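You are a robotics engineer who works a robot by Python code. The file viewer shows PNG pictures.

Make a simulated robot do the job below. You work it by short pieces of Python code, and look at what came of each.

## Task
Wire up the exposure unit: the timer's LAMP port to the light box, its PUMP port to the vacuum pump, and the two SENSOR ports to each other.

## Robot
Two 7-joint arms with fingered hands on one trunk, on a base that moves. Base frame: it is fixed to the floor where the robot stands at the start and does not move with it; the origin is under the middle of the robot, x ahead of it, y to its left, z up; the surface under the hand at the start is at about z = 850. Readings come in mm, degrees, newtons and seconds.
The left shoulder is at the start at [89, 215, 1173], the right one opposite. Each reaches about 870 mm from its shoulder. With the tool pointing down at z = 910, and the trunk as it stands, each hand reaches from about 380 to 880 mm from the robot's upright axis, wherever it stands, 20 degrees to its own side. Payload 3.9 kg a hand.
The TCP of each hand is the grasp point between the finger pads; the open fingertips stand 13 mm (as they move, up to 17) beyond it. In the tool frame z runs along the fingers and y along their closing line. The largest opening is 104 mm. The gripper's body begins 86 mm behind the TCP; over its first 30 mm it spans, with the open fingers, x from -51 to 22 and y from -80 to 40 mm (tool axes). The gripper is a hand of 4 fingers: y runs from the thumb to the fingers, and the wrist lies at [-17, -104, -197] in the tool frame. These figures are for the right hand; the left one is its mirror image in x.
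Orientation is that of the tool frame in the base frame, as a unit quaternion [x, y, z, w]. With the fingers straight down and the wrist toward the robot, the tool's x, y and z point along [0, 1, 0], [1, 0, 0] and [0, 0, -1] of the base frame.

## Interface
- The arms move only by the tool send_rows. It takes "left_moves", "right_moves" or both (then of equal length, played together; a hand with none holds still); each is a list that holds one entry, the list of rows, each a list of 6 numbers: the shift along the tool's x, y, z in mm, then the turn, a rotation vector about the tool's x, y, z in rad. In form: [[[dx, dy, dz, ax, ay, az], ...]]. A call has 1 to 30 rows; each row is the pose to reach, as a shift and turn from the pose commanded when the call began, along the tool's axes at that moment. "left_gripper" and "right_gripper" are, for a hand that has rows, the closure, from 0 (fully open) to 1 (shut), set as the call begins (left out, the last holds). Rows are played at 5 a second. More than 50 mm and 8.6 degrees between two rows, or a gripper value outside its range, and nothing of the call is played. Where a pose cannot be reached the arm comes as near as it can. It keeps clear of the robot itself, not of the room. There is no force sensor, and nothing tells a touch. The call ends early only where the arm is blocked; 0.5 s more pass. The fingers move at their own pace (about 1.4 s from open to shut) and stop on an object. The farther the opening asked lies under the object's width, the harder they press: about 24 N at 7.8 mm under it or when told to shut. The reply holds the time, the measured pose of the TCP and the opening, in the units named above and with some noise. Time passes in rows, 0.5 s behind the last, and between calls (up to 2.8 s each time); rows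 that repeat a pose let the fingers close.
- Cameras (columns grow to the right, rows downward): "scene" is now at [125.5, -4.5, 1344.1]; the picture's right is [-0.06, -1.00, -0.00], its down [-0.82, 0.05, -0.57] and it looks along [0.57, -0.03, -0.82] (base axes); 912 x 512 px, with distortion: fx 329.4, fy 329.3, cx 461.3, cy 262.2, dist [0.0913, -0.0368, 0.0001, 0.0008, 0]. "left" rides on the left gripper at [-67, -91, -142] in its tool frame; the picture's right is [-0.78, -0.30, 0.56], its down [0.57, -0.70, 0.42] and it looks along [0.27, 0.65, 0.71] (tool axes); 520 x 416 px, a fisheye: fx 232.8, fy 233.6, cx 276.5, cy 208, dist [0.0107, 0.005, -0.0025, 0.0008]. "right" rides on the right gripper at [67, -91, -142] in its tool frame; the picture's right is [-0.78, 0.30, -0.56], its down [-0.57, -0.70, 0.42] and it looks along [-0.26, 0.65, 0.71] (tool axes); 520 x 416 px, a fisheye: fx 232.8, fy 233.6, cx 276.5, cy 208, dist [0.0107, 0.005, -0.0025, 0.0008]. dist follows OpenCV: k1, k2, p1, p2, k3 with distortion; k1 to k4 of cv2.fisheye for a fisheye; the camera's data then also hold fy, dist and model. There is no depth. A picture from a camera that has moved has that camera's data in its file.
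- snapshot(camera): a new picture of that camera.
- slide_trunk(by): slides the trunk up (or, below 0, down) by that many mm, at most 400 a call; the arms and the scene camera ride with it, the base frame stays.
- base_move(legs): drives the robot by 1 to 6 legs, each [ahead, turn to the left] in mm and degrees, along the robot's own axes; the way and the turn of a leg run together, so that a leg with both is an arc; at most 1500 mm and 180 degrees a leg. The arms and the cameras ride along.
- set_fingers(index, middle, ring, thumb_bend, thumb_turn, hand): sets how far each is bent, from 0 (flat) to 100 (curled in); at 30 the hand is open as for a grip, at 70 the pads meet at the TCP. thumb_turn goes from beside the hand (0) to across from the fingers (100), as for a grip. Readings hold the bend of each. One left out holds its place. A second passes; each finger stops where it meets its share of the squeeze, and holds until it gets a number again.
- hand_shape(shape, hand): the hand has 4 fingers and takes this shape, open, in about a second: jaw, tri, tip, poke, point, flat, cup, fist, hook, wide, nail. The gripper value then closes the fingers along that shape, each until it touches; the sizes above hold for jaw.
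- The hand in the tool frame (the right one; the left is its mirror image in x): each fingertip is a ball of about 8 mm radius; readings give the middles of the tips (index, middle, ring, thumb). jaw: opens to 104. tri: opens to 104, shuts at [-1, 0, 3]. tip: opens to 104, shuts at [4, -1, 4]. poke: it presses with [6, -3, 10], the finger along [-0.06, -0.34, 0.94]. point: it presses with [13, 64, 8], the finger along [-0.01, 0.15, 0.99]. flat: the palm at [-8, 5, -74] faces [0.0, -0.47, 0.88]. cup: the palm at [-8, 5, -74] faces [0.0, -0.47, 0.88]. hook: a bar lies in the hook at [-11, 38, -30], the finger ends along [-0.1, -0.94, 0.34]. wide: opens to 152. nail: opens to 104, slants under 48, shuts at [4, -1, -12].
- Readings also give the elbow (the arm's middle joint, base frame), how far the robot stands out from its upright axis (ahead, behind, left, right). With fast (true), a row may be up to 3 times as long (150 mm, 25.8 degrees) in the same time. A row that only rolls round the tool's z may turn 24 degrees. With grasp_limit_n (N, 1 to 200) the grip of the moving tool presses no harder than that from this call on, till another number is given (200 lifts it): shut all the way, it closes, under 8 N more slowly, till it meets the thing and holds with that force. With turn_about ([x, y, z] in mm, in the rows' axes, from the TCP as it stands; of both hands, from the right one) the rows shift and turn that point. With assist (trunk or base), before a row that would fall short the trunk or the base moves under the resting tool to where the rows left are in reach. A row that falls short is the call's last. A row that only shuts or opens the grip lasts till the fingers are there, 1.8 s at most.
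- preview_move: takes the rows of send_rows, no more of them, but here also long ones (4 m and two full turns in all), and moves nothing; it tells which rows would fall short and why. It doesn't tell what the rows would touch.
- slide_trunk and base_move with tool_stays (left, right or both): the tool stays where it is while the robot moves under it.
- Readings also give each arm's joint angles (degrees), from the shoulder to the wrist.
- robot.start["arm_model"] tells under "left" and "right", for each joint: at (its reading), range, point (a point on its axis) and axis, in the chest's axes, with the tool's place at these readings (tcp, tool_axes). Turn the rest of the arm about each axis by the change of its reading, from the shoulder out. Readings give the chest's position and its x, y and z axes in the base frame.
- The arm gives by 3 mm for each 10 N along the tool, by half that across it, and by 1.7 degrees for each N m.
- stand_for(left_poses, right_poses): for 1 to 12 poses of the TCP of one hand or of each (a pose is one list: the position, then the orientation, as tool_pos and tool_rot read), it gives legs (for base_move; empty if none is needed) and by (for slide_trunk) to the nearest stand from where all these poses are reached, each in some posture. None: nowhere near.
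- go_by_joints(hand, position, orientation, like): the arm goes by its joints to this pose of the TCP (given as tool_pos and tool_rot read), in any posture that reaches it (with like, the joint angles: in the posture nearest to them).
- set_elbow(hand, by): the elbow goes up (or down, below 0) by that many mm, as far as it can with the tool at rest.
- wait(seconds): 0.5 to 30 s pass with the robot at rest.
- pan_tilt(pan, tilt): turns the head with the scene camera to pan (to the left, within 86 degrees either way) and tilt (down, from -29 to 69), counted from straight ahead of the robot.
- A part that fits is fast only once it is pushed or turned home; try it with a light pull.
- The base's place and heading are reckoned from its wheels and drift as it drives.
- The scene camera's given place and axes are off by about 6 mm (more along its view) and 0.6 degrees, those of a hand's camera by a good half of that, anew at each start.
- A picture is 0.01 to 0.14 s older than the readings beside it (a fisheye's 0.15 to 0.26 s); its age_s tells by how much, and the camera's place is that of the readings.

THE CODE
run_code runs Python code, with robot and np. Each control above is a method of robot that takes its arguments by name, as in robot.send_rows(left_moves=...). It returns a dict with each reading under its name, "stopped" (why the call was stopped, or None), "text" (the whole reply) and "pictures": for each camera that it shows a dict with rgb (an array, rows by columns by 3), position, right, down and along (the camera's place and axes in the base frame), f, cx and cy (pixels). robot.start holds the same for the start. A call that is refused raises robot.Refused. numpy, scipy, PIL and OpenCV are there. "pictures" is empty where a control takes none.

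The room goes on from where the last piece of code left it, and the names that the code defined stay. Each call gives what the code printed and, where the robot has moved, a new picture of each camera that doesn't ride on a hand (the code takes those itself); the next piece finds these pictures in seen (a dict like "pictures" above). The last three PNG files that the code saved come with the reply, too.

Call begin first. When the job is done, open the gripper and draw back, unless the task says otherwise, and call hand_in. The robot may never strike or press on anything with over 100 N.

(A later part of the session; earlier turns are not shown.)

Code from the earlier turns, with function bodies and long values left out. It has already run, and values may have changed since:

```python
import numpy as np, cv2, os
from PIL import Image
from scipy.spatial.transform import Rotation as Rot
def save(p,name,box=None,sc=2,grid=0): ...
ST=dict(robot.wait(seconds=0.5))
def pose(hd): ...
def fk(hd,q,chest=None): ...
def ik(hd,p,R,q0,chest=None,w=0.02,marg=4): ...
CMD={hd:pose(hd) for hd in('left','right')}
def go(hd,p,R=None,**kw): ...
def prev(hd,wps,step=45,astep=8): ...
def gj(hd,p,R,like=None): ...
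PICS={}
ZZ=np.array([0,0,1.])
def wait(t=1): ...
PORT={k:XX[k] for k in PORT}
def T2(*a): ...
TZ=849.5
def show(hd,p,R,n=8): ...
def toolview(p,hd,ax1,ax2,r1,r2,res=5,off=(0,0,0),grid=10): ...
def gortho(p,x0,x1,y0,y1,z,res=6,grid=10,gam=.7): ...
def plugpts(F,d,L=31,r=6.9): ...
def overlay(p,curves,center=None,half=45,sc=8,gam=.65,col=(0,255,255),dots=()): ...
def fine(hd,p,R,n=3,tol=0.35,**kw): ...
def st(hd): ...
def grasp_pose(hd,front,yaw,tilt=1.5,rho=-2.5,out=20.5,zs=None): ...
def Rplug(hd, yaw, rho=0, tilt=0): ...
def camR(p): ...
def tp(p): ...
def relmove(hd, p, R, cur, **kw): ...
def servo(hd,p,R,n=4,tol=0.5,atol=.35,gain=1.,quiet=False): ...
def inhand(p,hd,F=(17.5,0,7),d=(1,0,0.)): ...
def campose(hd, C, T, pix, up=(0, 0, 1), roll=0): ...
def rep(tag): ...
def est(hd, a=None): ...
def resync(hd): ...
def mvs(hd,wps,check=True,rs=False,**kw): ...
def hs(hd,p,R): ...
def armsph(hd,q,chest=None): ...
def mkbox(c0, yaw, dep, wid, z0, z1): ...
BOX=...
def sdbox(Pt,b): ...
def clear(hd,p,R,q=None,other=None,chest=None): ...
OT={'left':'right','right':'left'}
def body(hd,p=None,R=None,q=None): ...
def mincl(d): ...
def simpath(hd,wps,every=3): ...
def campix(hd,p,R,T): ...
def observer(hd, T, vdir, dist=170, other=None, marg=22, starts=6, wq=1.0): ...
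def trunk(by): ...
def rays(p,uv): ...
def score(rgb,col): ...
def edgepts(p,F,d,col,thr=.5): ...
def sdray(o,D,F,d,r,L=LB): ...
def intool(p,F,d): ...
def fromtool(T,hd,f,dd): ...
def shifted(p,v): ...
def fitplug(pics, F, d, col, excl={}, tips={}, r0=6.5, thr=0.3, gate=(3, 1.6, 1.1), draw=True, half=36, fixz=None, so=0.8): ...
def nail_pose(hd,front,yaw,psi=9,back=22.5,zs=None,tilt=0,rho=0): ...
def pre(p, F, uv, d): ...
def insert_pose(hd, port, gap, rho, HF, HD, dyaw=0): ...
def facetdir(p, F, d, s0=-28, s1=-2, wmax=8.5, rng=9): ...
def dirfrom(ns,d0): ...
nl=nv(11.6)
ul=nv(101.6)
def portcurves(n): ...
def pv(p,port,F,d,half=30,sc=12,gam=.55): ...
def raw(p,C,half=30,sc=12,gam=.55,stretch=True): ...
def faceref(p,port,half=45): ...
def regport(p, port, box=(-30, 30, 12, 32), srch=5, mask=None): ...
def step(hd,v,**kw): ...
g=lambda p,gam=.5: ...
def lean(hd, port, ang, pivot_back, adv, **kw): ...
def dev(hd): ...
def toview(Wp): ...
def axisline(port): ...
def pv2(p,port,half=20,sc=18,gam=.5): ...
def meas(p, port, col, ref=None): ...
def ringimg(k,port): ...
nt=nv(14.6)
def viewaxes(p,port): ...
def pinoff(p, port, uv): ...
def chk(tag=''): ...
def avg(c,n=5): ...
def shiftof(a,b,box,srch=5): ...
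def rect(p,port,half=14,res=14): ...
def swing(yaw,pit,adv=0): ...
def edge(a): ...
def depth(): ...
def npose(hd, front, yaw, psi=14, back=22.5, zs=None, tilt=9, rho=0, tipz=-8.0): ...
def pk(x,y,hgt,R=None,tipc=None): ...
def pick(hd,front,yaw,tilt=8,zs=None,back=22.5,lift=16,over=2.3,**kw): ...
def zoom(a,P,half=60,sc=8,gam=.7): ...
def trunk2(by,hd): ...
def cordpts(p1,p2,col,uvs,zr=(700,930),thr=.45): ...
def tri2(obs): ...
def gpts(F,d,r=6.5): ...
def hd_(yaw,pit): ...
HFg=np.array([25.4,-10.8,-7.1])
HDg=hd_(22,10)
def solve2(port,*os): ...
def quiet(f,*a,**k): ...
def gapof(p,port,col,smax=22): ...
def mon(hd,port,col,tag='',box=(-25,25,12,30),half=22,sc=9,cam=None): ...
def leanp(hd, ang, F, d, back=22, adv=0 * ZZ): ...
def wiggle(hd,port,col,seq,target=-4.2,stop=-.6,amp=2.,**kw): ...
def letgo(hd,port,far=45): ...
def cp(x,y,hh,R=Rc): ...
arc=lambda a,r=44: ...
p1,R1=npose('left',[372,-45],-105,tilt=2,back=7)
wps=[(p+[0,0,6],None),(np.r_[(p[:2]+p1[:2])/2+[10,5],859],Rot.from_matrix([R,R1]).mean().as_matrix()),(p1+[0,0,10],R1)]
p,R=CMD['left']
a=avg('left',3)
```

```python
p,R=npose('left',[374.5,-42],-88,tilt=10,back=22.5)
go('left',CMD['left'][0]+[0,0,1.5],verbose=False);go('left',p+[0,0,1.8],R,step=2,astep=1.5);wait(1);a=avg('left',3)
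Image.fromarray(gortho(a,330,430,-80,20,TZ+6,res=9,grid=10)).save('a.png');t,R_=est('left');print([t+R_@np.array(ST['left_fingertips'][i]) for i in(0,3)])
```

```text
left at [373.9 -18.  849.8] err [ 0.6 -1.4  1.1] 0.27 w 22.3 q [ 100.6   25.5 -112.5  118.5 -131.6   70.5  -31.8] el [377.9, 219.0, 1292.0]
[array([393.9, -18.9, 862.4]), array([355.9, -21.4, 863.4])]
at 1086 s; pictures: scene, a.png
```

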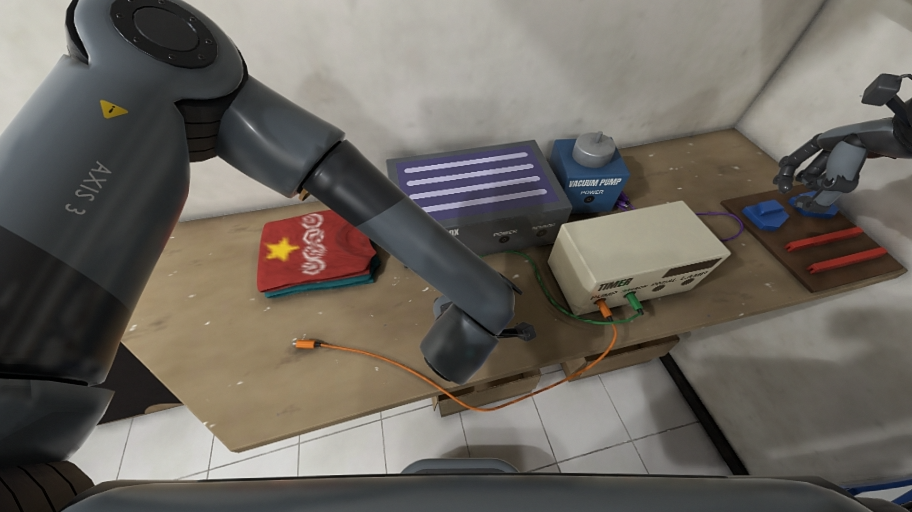

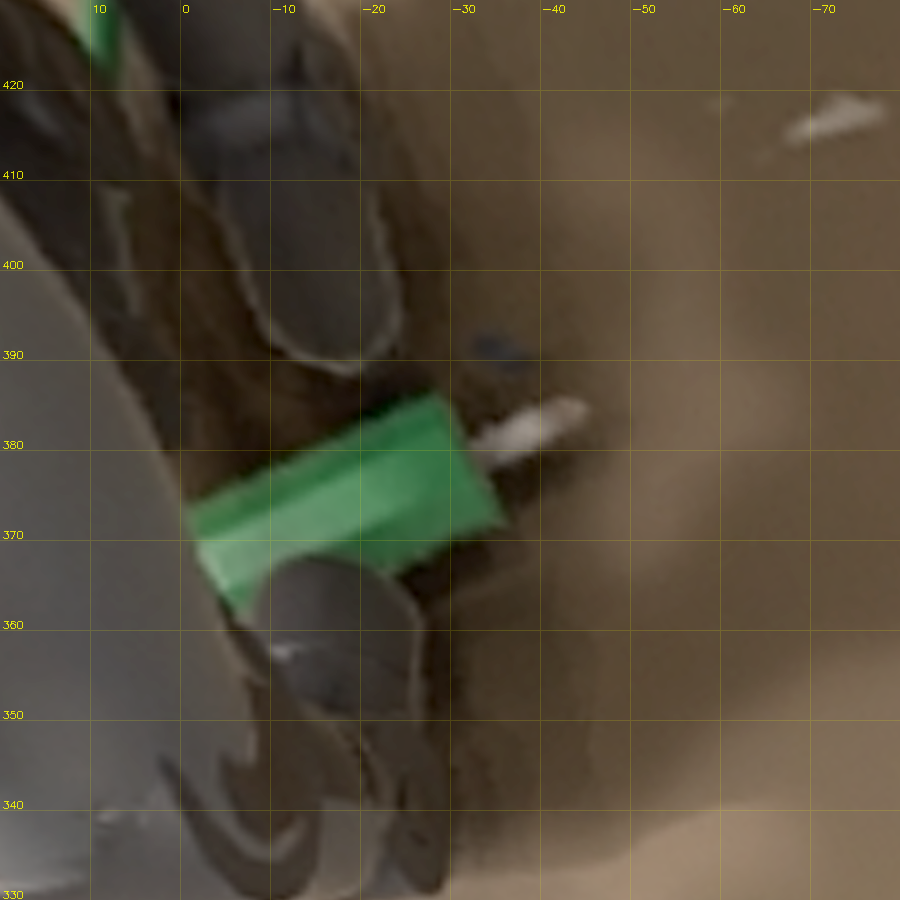

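```python
resync('left');p,R=npose('left',[380,-32],-72,tilt=10,back=26)
go('left',p+[0,0,2.2],R,step=4,astep=4);wait(1);a=avg('left',3)
Image.fromarray(gortho(a,330,430,-70,30,TZ+6,res=9,grid=10)).save('a.png');t,R_=est('left');print([t+R_@np.array(ST['left_fingertips'][i]) for i in(0,3)])
```

```text
left at [370.5  -5.6 848.4] err [-0.2 -1.  -0.7] 0.27 w 22.3 q [  97.2   24.  -110.1  115.9 -125.5   79.1  -22.1] el [380.4, 214.3, 1271.6]
[array([389.7,  -1. , 860.8]), array([354. , -13.9, 862. ])]
at 1090 s; pictures: scene, a.png
```

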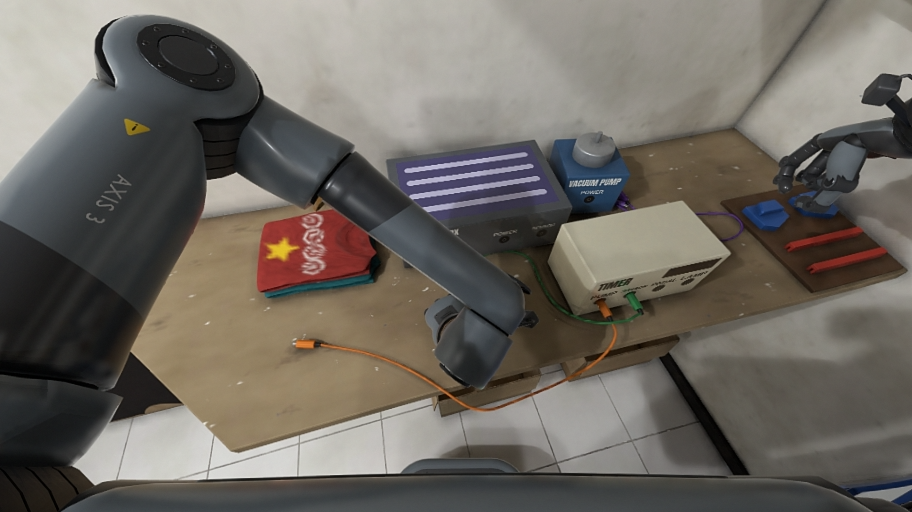

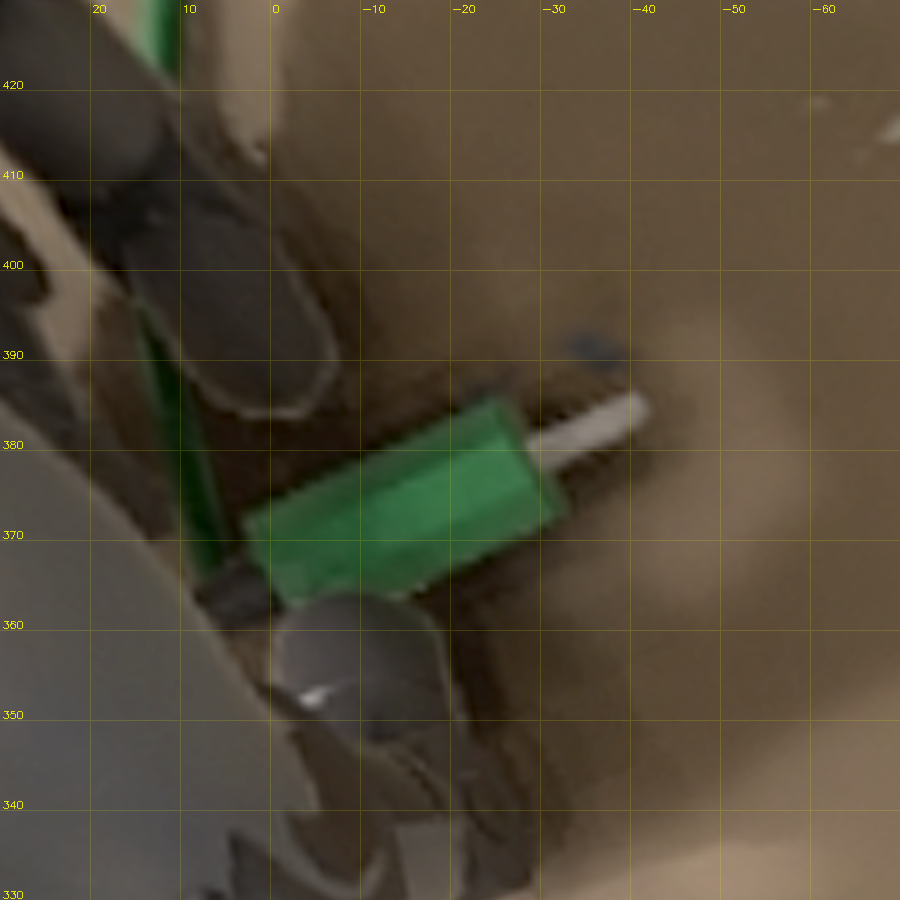

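```python
step('left',[-1.2,-.5,-3.6],step=1.2);print(dev('left')[0],pose('left')[0])
go('left',CMD['left'][0],hold=6,grip=1.0,grasp_limit_n=5,verbose=False);wait(1.5);st('left')
step('left',[0,0,18],step=4);go('left',CMD['left'][0],hold=2,grip=1.0,grasp_limit_n=12,verbose=False);wait(.6);st('left')
a=avg('left');PICS['x6']=a;F,d=fromtool(tp(a),'left',HFg,HDg)
Image.fromarray(np.hstack([raw(a,F-8*d,half=36,sc=11),overlay(a,gpts(F,d),center=F-8*d,half=36,sc=11)])).save('a.png')
```

```text
[-0.9 -1.2 -0.3] [369.4  -6.7 844.8]
left [369.4  -6.7 844.9] w 9.9 [[-8.2, 9.3, -12.1], [11.4, -3.7, -56.3], [30.1, -6.4, -62.5], [-1.2, -15.2, -12.8]] [74.0, 100.0, 100.0, 50.0, 100.0]
left [371.4  -5.9 861.8] w 8.5 [[-7.7, 9.4, -11.8], [11.3, -2.3, -55.9], [30.5, -5.4, -62.8], [0.9, -15.3, -12.7]] [74.0, 100.0, 100.0, 50.0, 100.0]
at 1097 s; pictures: scene, a.png
```

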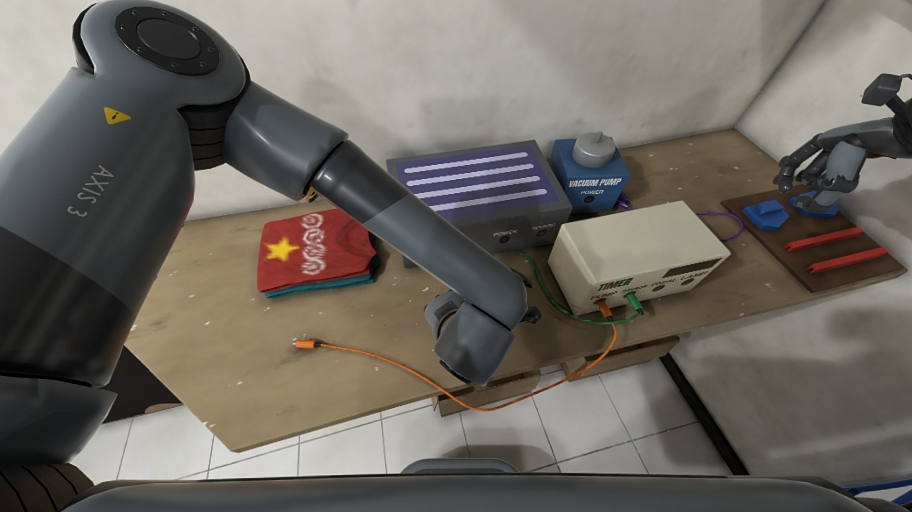

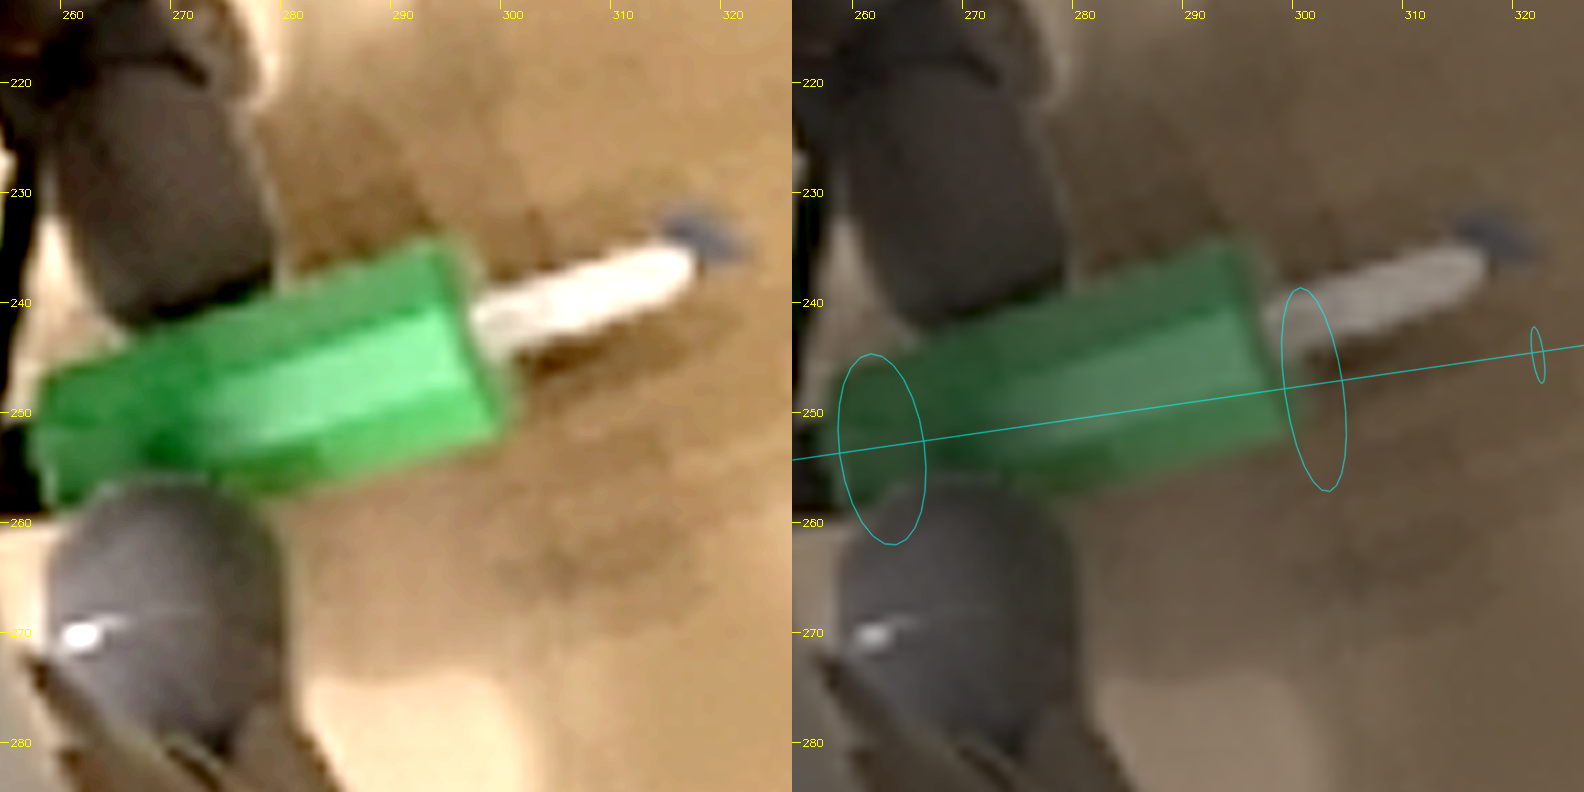

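```python
B=np.c_[nl,ul,ZZ]
for k in('i1','i2','i3','i4','i5'):
    p=PICS[k];print(k,'left',(p['tool']['left'][0]-PORT['lSENS'])@B,'right',p['tool']['right'][0],'cam',(p['position']-PORT['lSENS'])@B)
print(B.T@PICS['i4']['tool']['left'][1])
c,Rb,hf=BOX['timer'];print('corner',(c+hf[0]*Rb[0]+hf[1]*Rb[1]-PORT['lSENS'])@B)
G=lambda k:(255*(PICS[k]['rgb']/255.)**.6).astype(np.uint8)
save(G('i2'),'a.png');save(G('i5'),'b.png');save(G('i3l'),'c.png')
```

```text
i1 left [-37.   -8.3  -3.4] right [ 673.4 -151.   987.8] cam [-40.3 -73.6 169. ]
i2 left [-37.   -8.3  -3.4] right [ 653.3 -193.3  998.6] cam [ -41.4 -171.7  121.5]
i3 left [-35.3  -9.   -3.5] right [ 653.  -192.3  998.2] cam [ -42.9 -172.5  121.3]
i4 left [-31.8  -9.2  -5.6] right [ 671.1 -149.2  988.8] cam [-40.3 -71.5 169.4]
i5 left [-33.7 -11.2  -3.1] right [ 671.3 -149.2  988.6] cam [-40.  -71.6 169.2]
[[-1.  -0.2  0.1]
 [-0.2  0.5 -0.9]
 [ 0.2 -0.8 -0.5]]
corner [-48.8  -6.3  12.5]
at 1097 s; pictures: a.png, b.png, c.png
```

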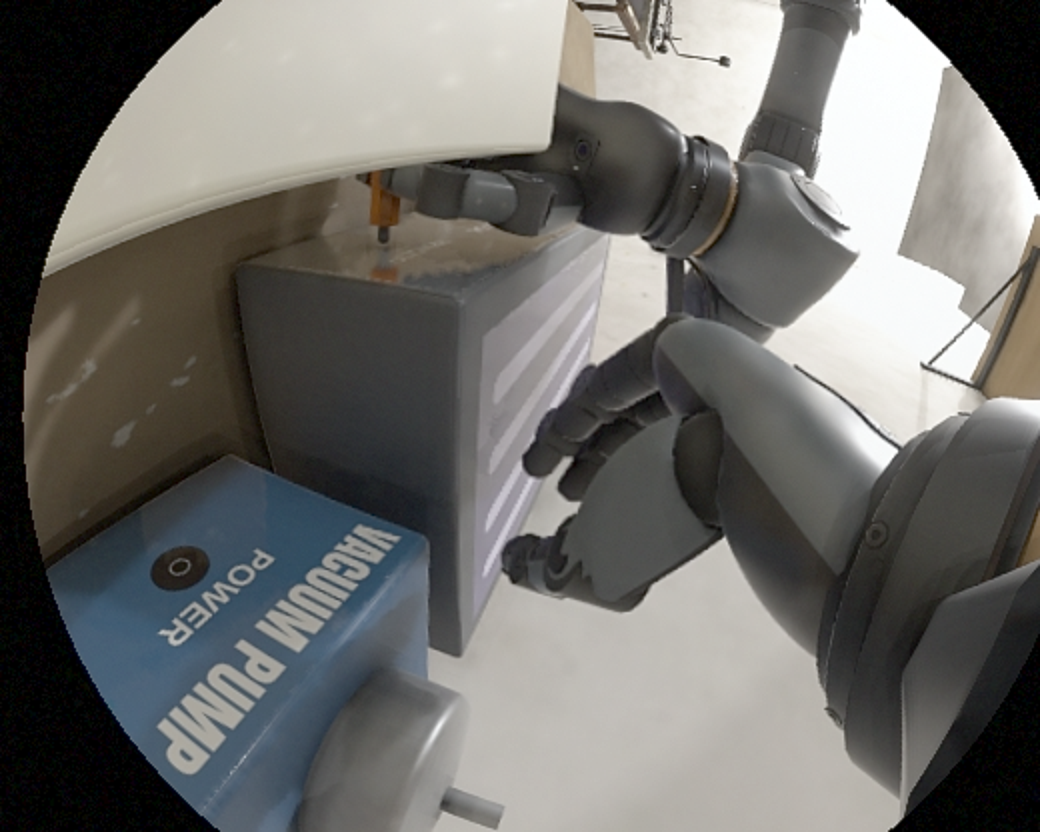

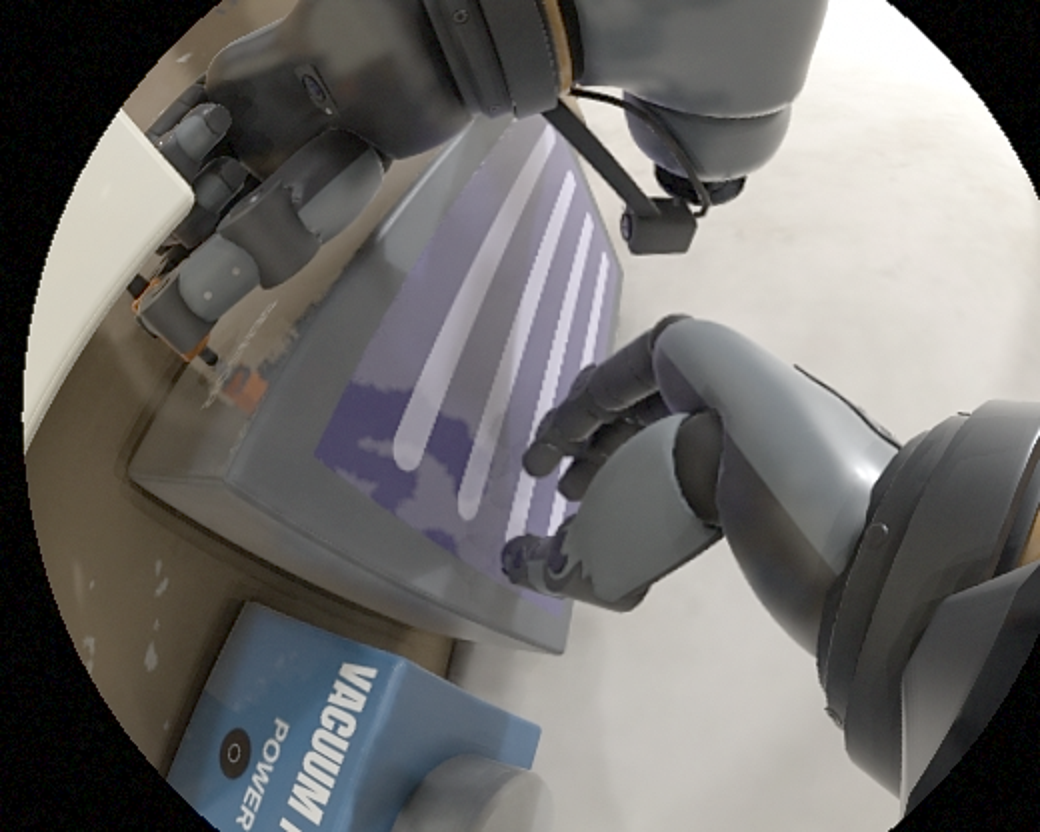

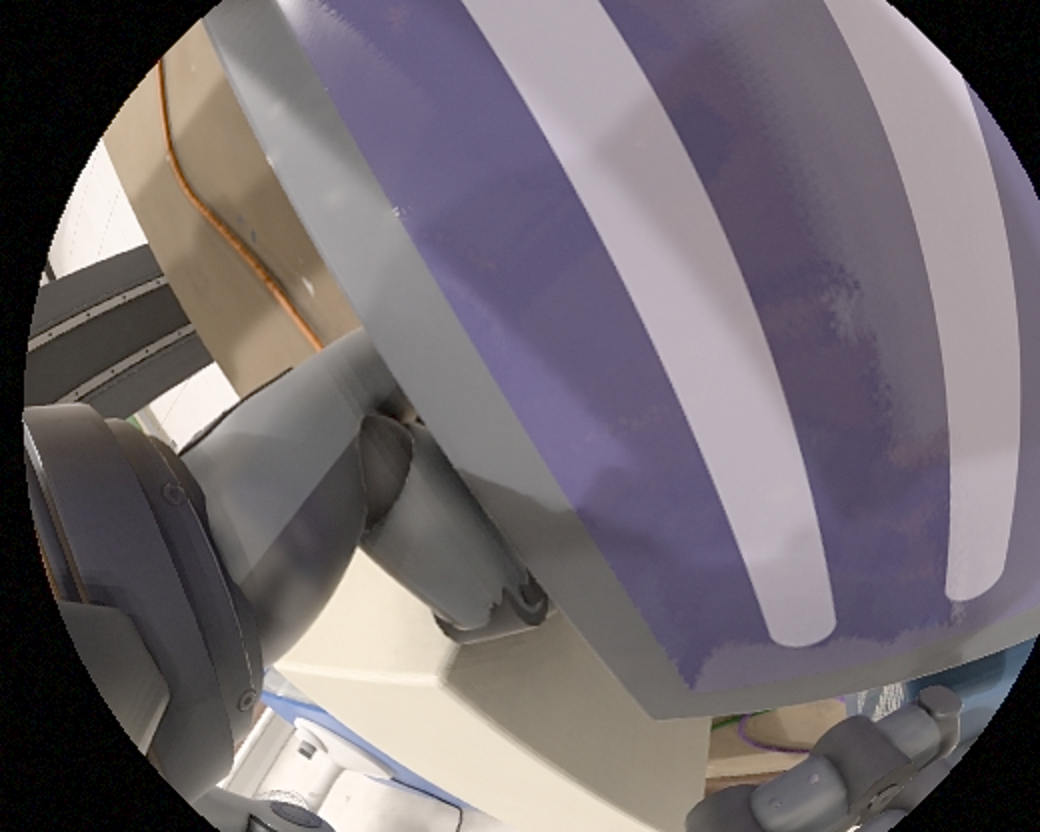

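```python
c,Rb,hf=BOX['timer'];BOX['timer']=(c+1.5*nt,Rb,hf)
HF1=np.array([23.,-8,-6.5]);HD1=hd_(16,12)
for rho in(58,64,70):
    for gap in(16,0):
        p,R=insert_pose('left','lSENS',gap,rho,HF1,HD1);cl=clear('left',p,R)
        print(rho,gap,np.round((p-PORT['lSENS'])@B),{k:(int(cl[k].argmin()),round(float(cl[k].min()),1)) for k in('timer','light','table')},np.round(cl['timer'][[5,7,8,9]]))
p,R=insert_pose('left','lSENS',22,63,HF1,HD1)
p0,R0=CMD['left'];wpsL=[(p0+[0,0,45],None),(np.array([450,-30,915.]),Rot.from_matrix([R0,R]).mean().as_matrix()),(p+90*ul-20*nl+[0,0,8],R),(p+40*ul,R)]
w=simpath('left',wpsL,3);prev('left',wpsL+[(p,R),(p+22*nl,R)])
for k in('i2','i5'): t,R_=PICS[k]['tool']['right'];print(k);show('right',t,R_,3)
print(ST['right_joint angles'])
```

```text
58 16 [-38.  -9.  -7.] {'timer': (10, -7.6), 'light': (7, 16.1), 'table': (4, 5.7)} [ 2. 19. -4. -1.]
58 0 [-22.  -9.  -7.] {'timer': (5, 0.8), 'light': (7, 0.1), 'table': (4, 5.7)} [ 1. 27. 12. 15.]
64 16 [-38. -10.  -6.] {'timer': (10, -8.8), 'light': (7, 16.1), 'table': (4, 1.8)} [ 0. 25. -3. -1.]
64 0 [-22. -10.  -6.] {'timer': (5, -0.5), 'light': (7, 0.1), 'table': (4, 1.8)} [-0. 31. 13. 15.]
70 16 [-38. -10.  -5.] {'timer': (10, -9.2), 'light': (7, 16.1), 'table': (4, -1.8)} [-1. 30. -1. -1.]
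70 0 [-22. -10.  -5.] {'timer': (5, -1.9), 'light': (7, 0.1), 'table': (4, -1.8)} [-2. 36. 14. 15.]
[370.  -5. 886.] 0.0 [ 111.   23. -113.  119. -116.   73.  -19.] el [ 366.  188. 1338.] ('table', 10, 22)
[393. -12. 910.] 0.0 [ 105.   34. -107.  118. -111.   72.  -21.] el [ 368.  250. 1328.] ('table', 10, 44)
[427. -23. 913.] 0.0 [  94.   43.  -99.  112. -107.   68.  -20.] el [ 365.  306. 1285.] ('table', 10, 43)
[455. -41. 913.] 0.0 [  84.   46.  -91.  105. -102.   63.  -15.] el [ 358.  332. 1247.] ('table', 10, 40)
[471. -72. 906.] 0.0 [ 76.  44. -86. 100. -99.  56.  -4.] el [ 355.  336. 1208.] ('table', 4, 23)
[ 486. -104.  900.] 0.0 [ 69.  41. -82.  96. -98.  48.   9.] el [ 350.  333. 1172.] ('table', 4, 10)
[ 516. -149.  892.] 0.0 [ 72.  31. -83.  83. -94.  47.   5.] el [ 365.  283. 1166.] ('table', 4, 2)
worst ('table', 4, 2)
every row is in reach
left fingertips at the last pose, as now bent (base frame): [[544.0, -168.0, 886.0], [516.0, -145.0, 920.0], [498.0, -149.0, 927.0], [545.0, -179.0, 910.0]]
i2
    [ 33.  56. -32.  74. -54.  59.  33.] el [ 232. -436. 1100.]
    [ 55.  73. -75.  82. -14.  45.  13.] el [ 245. -462. 1201.]
i5
    [ 41.  49. -31.  76. -87.  56.  90.] el [ 272. -404. 1103.]
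    [ 63.  65. -73.  80. -52.  36.  80.] el [ 284. -433. 1206.]
[-30.1, 96.3, 32.8, 113.9, 87.6, -70.7, 43.1]
at 1097 s; pictures: scene
```

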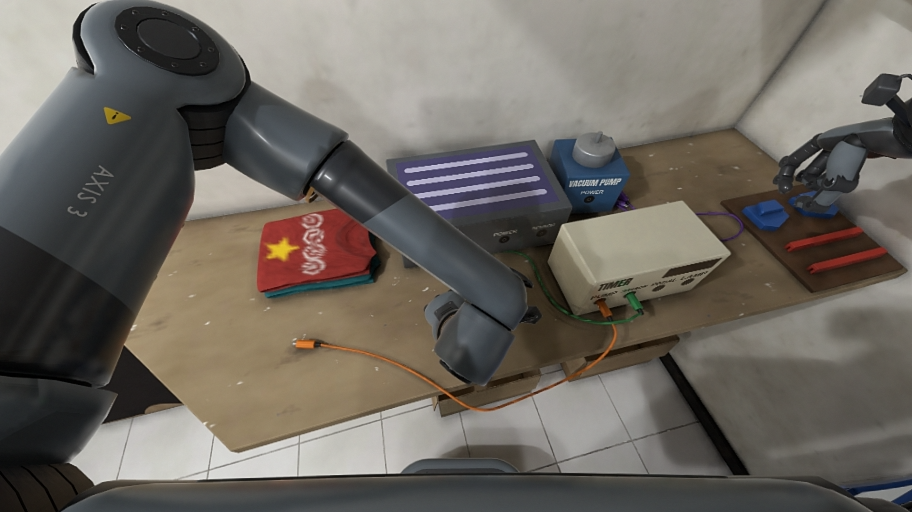

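```python
p,R=insert_pose('left','lSENS',22,58,HF1,HD1);p0,R0=CMD['left']
Rm=Rplug('left',-50,15,10)
wpsL=[(p0+[0,0,40],None),(np.array([440,-60,910.]),Rm),(np.array([480,-95,908.]),Rot.from_matrix([Rm,R]).mean().as_matrix()),(p+50*ul-8*nl+[0,0,8],R),(p+45*ul,R)]
w=simpath('left',wpsL,4);mvs('left',wpsL,step=8,astep=3);wait(.6)
def jsim(hd,q1,q0=None,n=14):
    q0=np.array(ST[hd+'_joint angles']) if q0 is None else q0;ot=body(OT[hd]);worst=('',0,1e9)
    for s_ in np.linspace(0,1,n):
        q_=q0+(np.array(q1)-q0)*s_;p_,R_,_=fk(hd,q_);m=mincl(clear(hd,p_,R_,q_,ot))
        if m[2]<worst[2]:worst=m;at=np.round(p_)
    print('joint path worst',worst,'at',at);return worst
tS,RS=PICS['i2']['tool']['right'];tT,RT=PICS['i5']['tool']['right']
for nm,t,R_,q0 in(('side',tS,RS,[33,56,-32,74,126,-59,-147]),('top',tT,RT,[41,49,-31,76,93,-56,-90])):
    q_,e=ik('right',t,R_,np.array(q0,float));print(nm,np.round(q_),e,mincl(clear('right',t,R_,q_,body('left'))))
q_,e=ik('right',tS+[-20,-60,90],RS,np.array([33,56,-32,74,126,-59,-147.]));print(np.round(q_),e);jsim('right',q_)
```

```text
[370.  -5. 883.] 0.0 [ 111.   22. -113.  119. -116.   73.  -19.] el [ 366.  187. 1336.] ('table', 10, 19)
[440. -60. 910.] 0.0 [ 100.   30. -102.  101. -105.   70.  -39.] el [ 376.  237. 1301.] ('table', 10, 43)
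[467. -83. 909.] 0.0 [ 92.  33. -96.  94. -98.  67. -27.] el [ 378.  262. 1262.] ('light', 3, 33)
[ 489. -110.  905.] 0.0 [ 83.  33. -90.  88. -94.  61. -11.] el [ 375.  276. 1222.] ('table', 4, 28)
[ 506. -140.  899.] 0.0 [ 75.  31. -85.  85. -94.  52.   9.] el [ 370.  279. 1184.] ('table', 4, 14)
[ 515. -144.  891.] 0.0 [ 75.  30. -85.  82. -94.  52.   7.] el [ 370.  273. 1178.] ('table', 4, 6)
worst ('table', 4, 6)
left at [ 516.  -144.4  890.7] err [ 1.3 -0.7 -0.4] 0.24 w 7.9 q [ 75.1  29.9 -85.3  81.6 -92.7  50.9   6.5] el [367.8, 272.8, 1178.4]
side [  28.   51.  -15.   94.  106.  -64. -121.] 0.004541337817989666 ('cyl', 8, 17)
top [ 42.  53. -36.  99.  82. -53. -65.] 0.00040664778223322557 ('light', 10, 14)
[  29.   61.   -6.   97.  116.  -71. -118.] 0.020243599992839485
joint path worst ('shelf', 0, 37) at [ 473. -473. 1067.]
at 1108 s; pictures: scene
```

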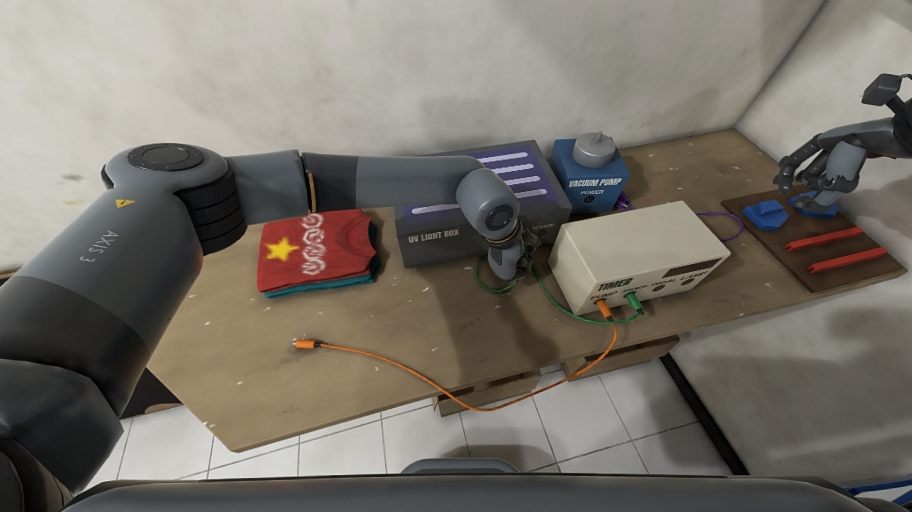

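```python
gj('right',tS+[-20,-60,90],RS,like=q_);resync('right')
wps=[(tS+[-8,-10,40],RS),(tS,RS)];w=simpath('right',wps,2)
if w[2]>10:
    mvs('right',wps,step=10);wait(1);r=avg('right');l=avg('left');PICS['y1']=r;PICS['y1l']=l;save((255*(r['rgb']/255.)**.6).astype(np.uint8),'a.png')
    F,d=fromtool(tp(l),'left',HF1,HD1)
    Image.fromarray(np.hstack([overlay(x,gpts(F,d),center=F-3*d,half=33,sc=12,gam=.5) for x in(r,l)])).save('b.png')
```

```text
right at [ 634.5 -254.9 1088. ] q [  29.5   62.7   -7.8   96.3  117.4  -69.7 -118.2] el [208.5, -463.2, 1127.6]
[ 638. -237. 1072.] 0.0 [  28.   52.   -2.   97.  106.  -75. -115.] el [ 217. -435. 1081.] ('cyl', 9, 45)
[ 645. -203. 1039.] 0.0 [  28.   48.   -6.   98.  101.  -71. -116.] el [ 222. -420. 1065.] ('cyl', 9, 26)
[ 653. -193.  999.] 0.0 [  27.   44.   -8.   95.   99.  -70. -119.] el [ 223. -407. 1050.] ('cyl', 8, 17)
worst ('cyl', 8, 17)
right at [ 652.  -192.4  999.5] err [-1.3  0.9  0.9] 0.16 w 24.3 q [  29.5   53.7  -17.6   94.8  109.1  -61.3 -121.5] el [220.0, -437.7, 1087.4]
at 1116 s; pictures: scene, a.png, b.png
```

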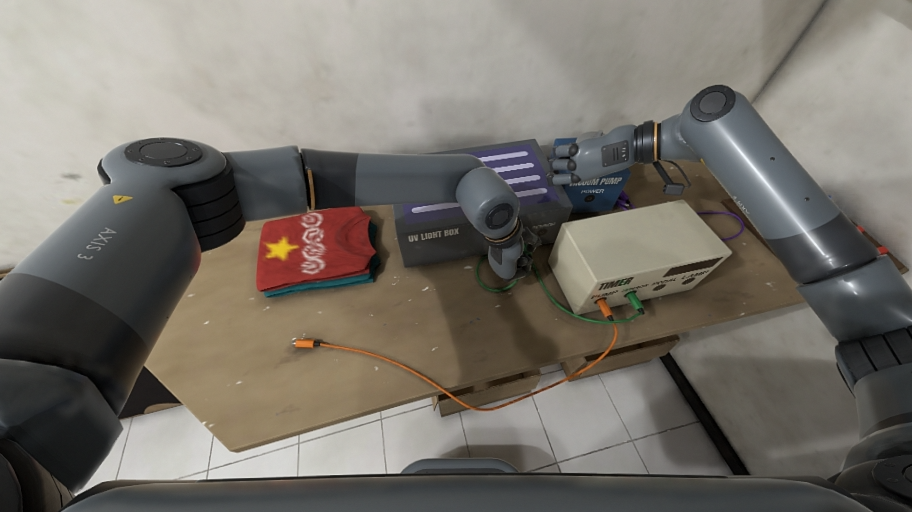

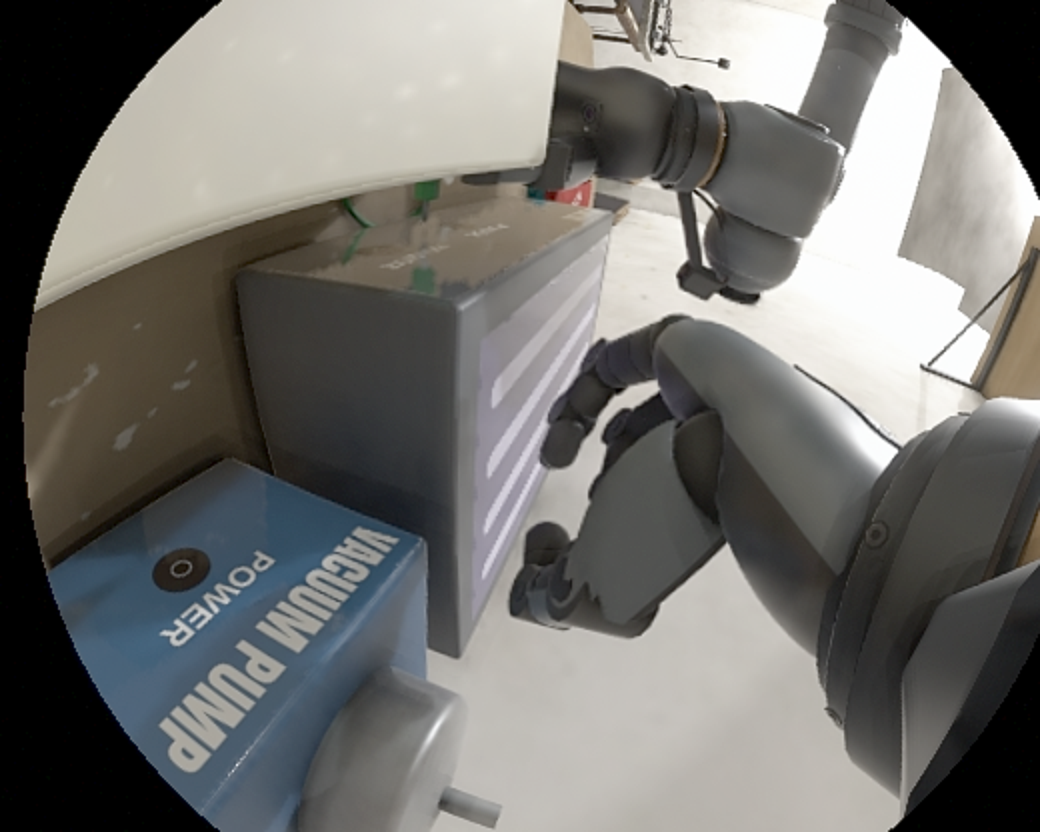

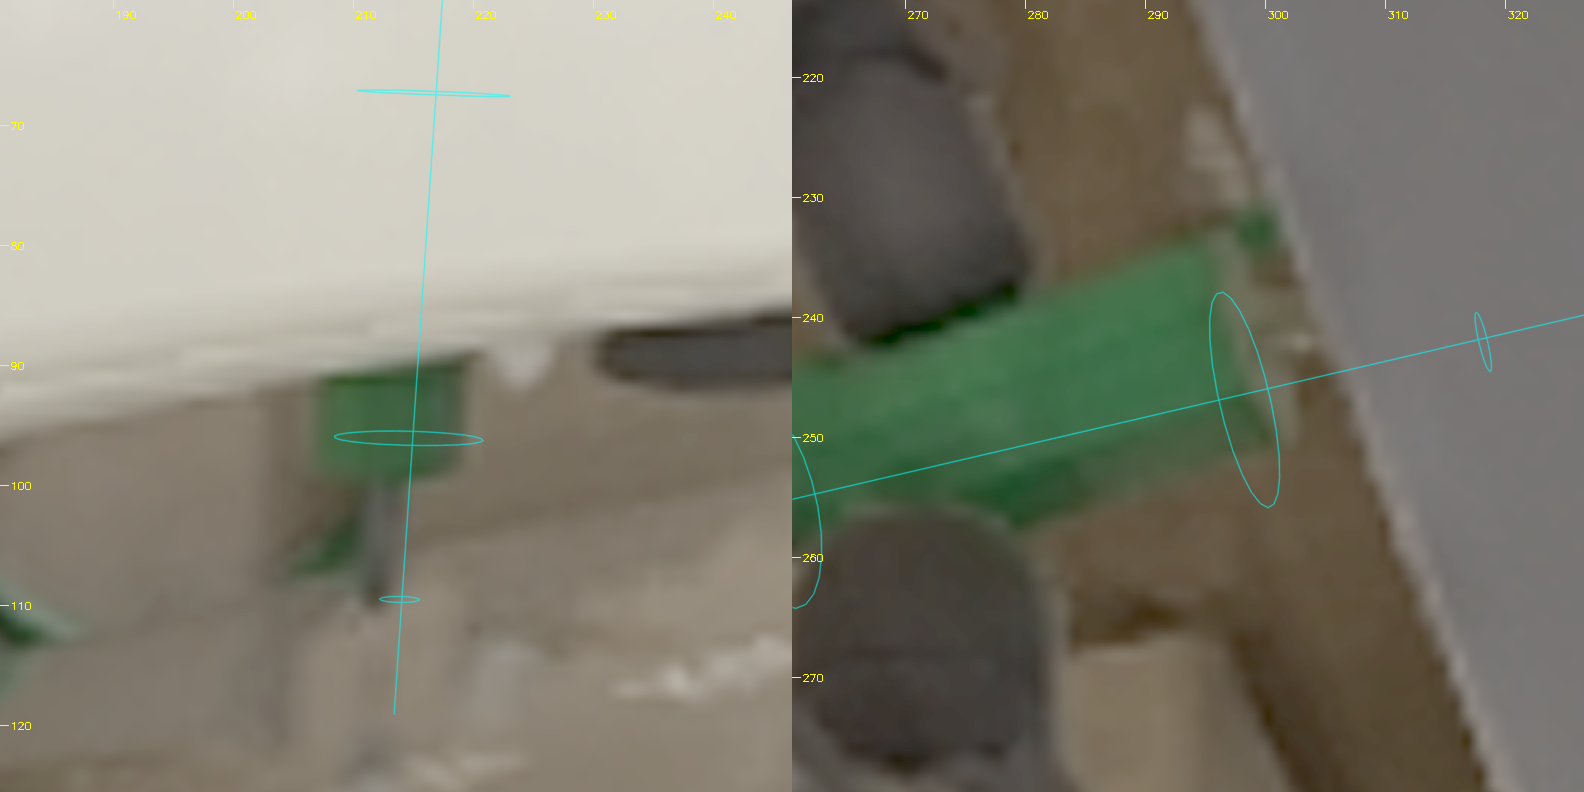

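```python
resync('left');step('left',-25*ul+2*nl,step=3);step('right',9*nl+4*ul,step=3);wait(1)
r=avg('right');l=avg('left');PICS['y2']=r;PICS['y2l']=l;save((255*(r['rgb']/255.)**.6).astype(np.uint8),'a.png',box=(100,20,340,180),sc=5,grid=10)
F,d=fromtool(tp(l),'left',HF1,HD1);print((F-PORT['lSENS'])@B,dev('left'))
Image.fromarray(np.hstack([raw(r,F-3*d,half=28,sc=14),overlay(r,gpts(F,d),center=F-3*d,half=28,sc=14,gam=.5)])).save('b.png')
```

```text
[-21.1  19.   -1.1] (array([-1.1, -0.7, -1.7]), array([-0., -0.,  0.]))
at 1121 s; pictures: scene, a.png, b.png
```

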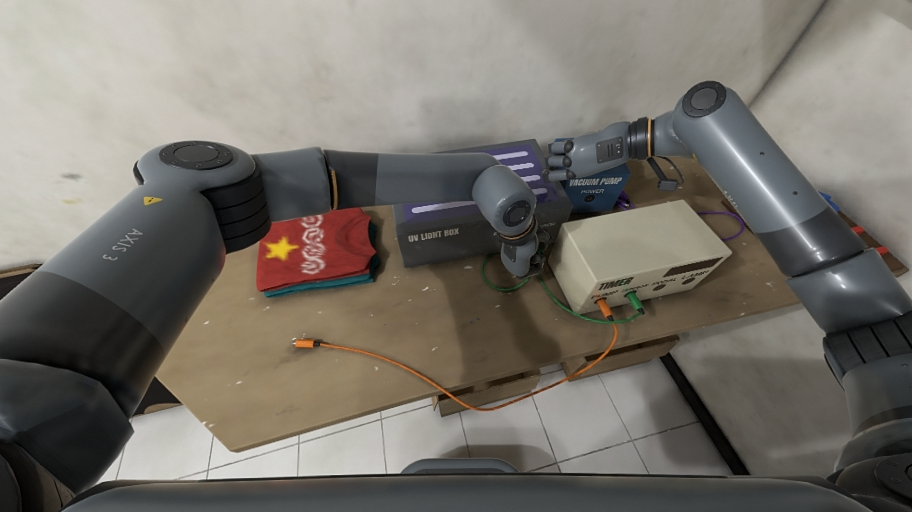

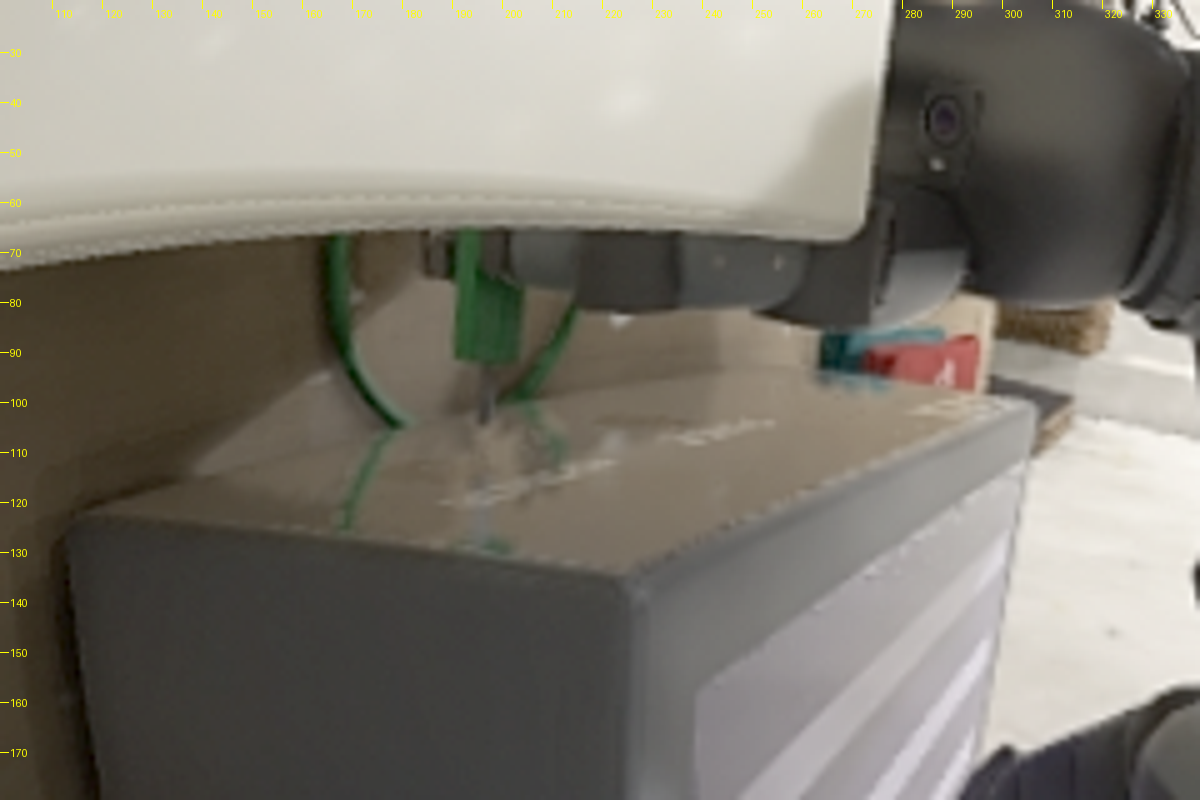

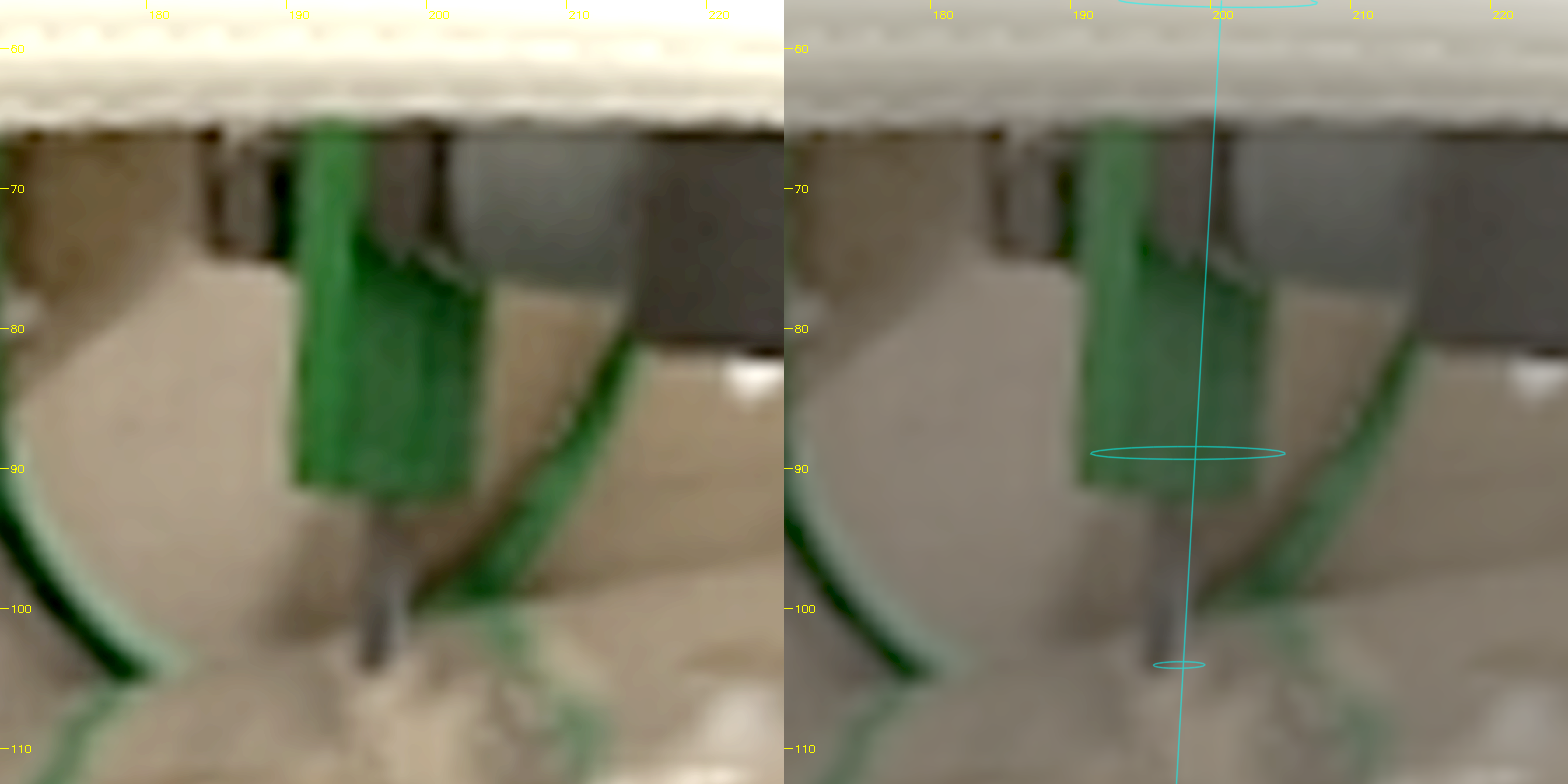

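```python
def retool(p,Tfrom,Tto):
    # move a picture's camera as if the tool had been at Tto instead of Tfrom
    Q=Tto[1]@Tfrom[1].T;q_=dict(p);q_['position']=Tto[0]+Q@(p['position']-Tfrom[0])
    for k in('right','down','along'): q_[k]=Q@p[k]
    return q_
l=PICS['y2l'];r=PICS['y2'];Tl=tp(l);a=retool(PICS['x6'],tp(PICS['x6']),Tl)
rootP,r2=tri2([(r,(197.0,92.2)),(a,(297.6,243))]);print(r2);r_=shifted(r,r2[0]-r2[1]);rootP,r2=tri2([(r_,(197.0,92.2)),(a,(297.6,243))])
F,d=fromtool(Tl,'left',HF1,HD1)
ns=[facetdir(r_,rootP,d,s0=-24,s1=-1),facetdir(a,rootP,d,s0=-26,s1=-1.5)];d=dirfrom(ns,d);f_,d_=intool(a,rootP,d)
ns=[facetdir(r_,rootP,d,s0=-13,s1=-1),facetdir(a,rootP,d,s0=-15,s1=-1.5)];intool(a,rootP,dirfrom(ns,d))
Image.fromarray(np.hstack([overlay(x,gpts(rootP,d),center=rootP-7*d,half=36,sc=11,gam=.5) for x in(r_,a)])).save('b.png');print(np.degrees(np.arctan2(d[1],d[0])),np.degrees(np.arcsin(d[2])),(rootP-PORT['lSENS'])@B)
```

```text
[array([-1.7, -0. ,  0.3]), array([ 1.7,  0. , -0.3])]
  facet turn -8.5 peak 1.41
  facet turn -5.25 peak 1.9
in tool F [23.94 -5.54 -7.28] yaw to thumb 15.0 pitch down 2.3
  facet turn 8.75 peak 1.85
  facet turn 0.5 peak 1.35
in tool F [23.94 -5.54 -7.28] yaw to thumb 11.6 pitch down 10.3
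20.40186528222317 4.295346427931846 [-21.1  21.   -2.9]
at 1121 s; pictures: b.png
```

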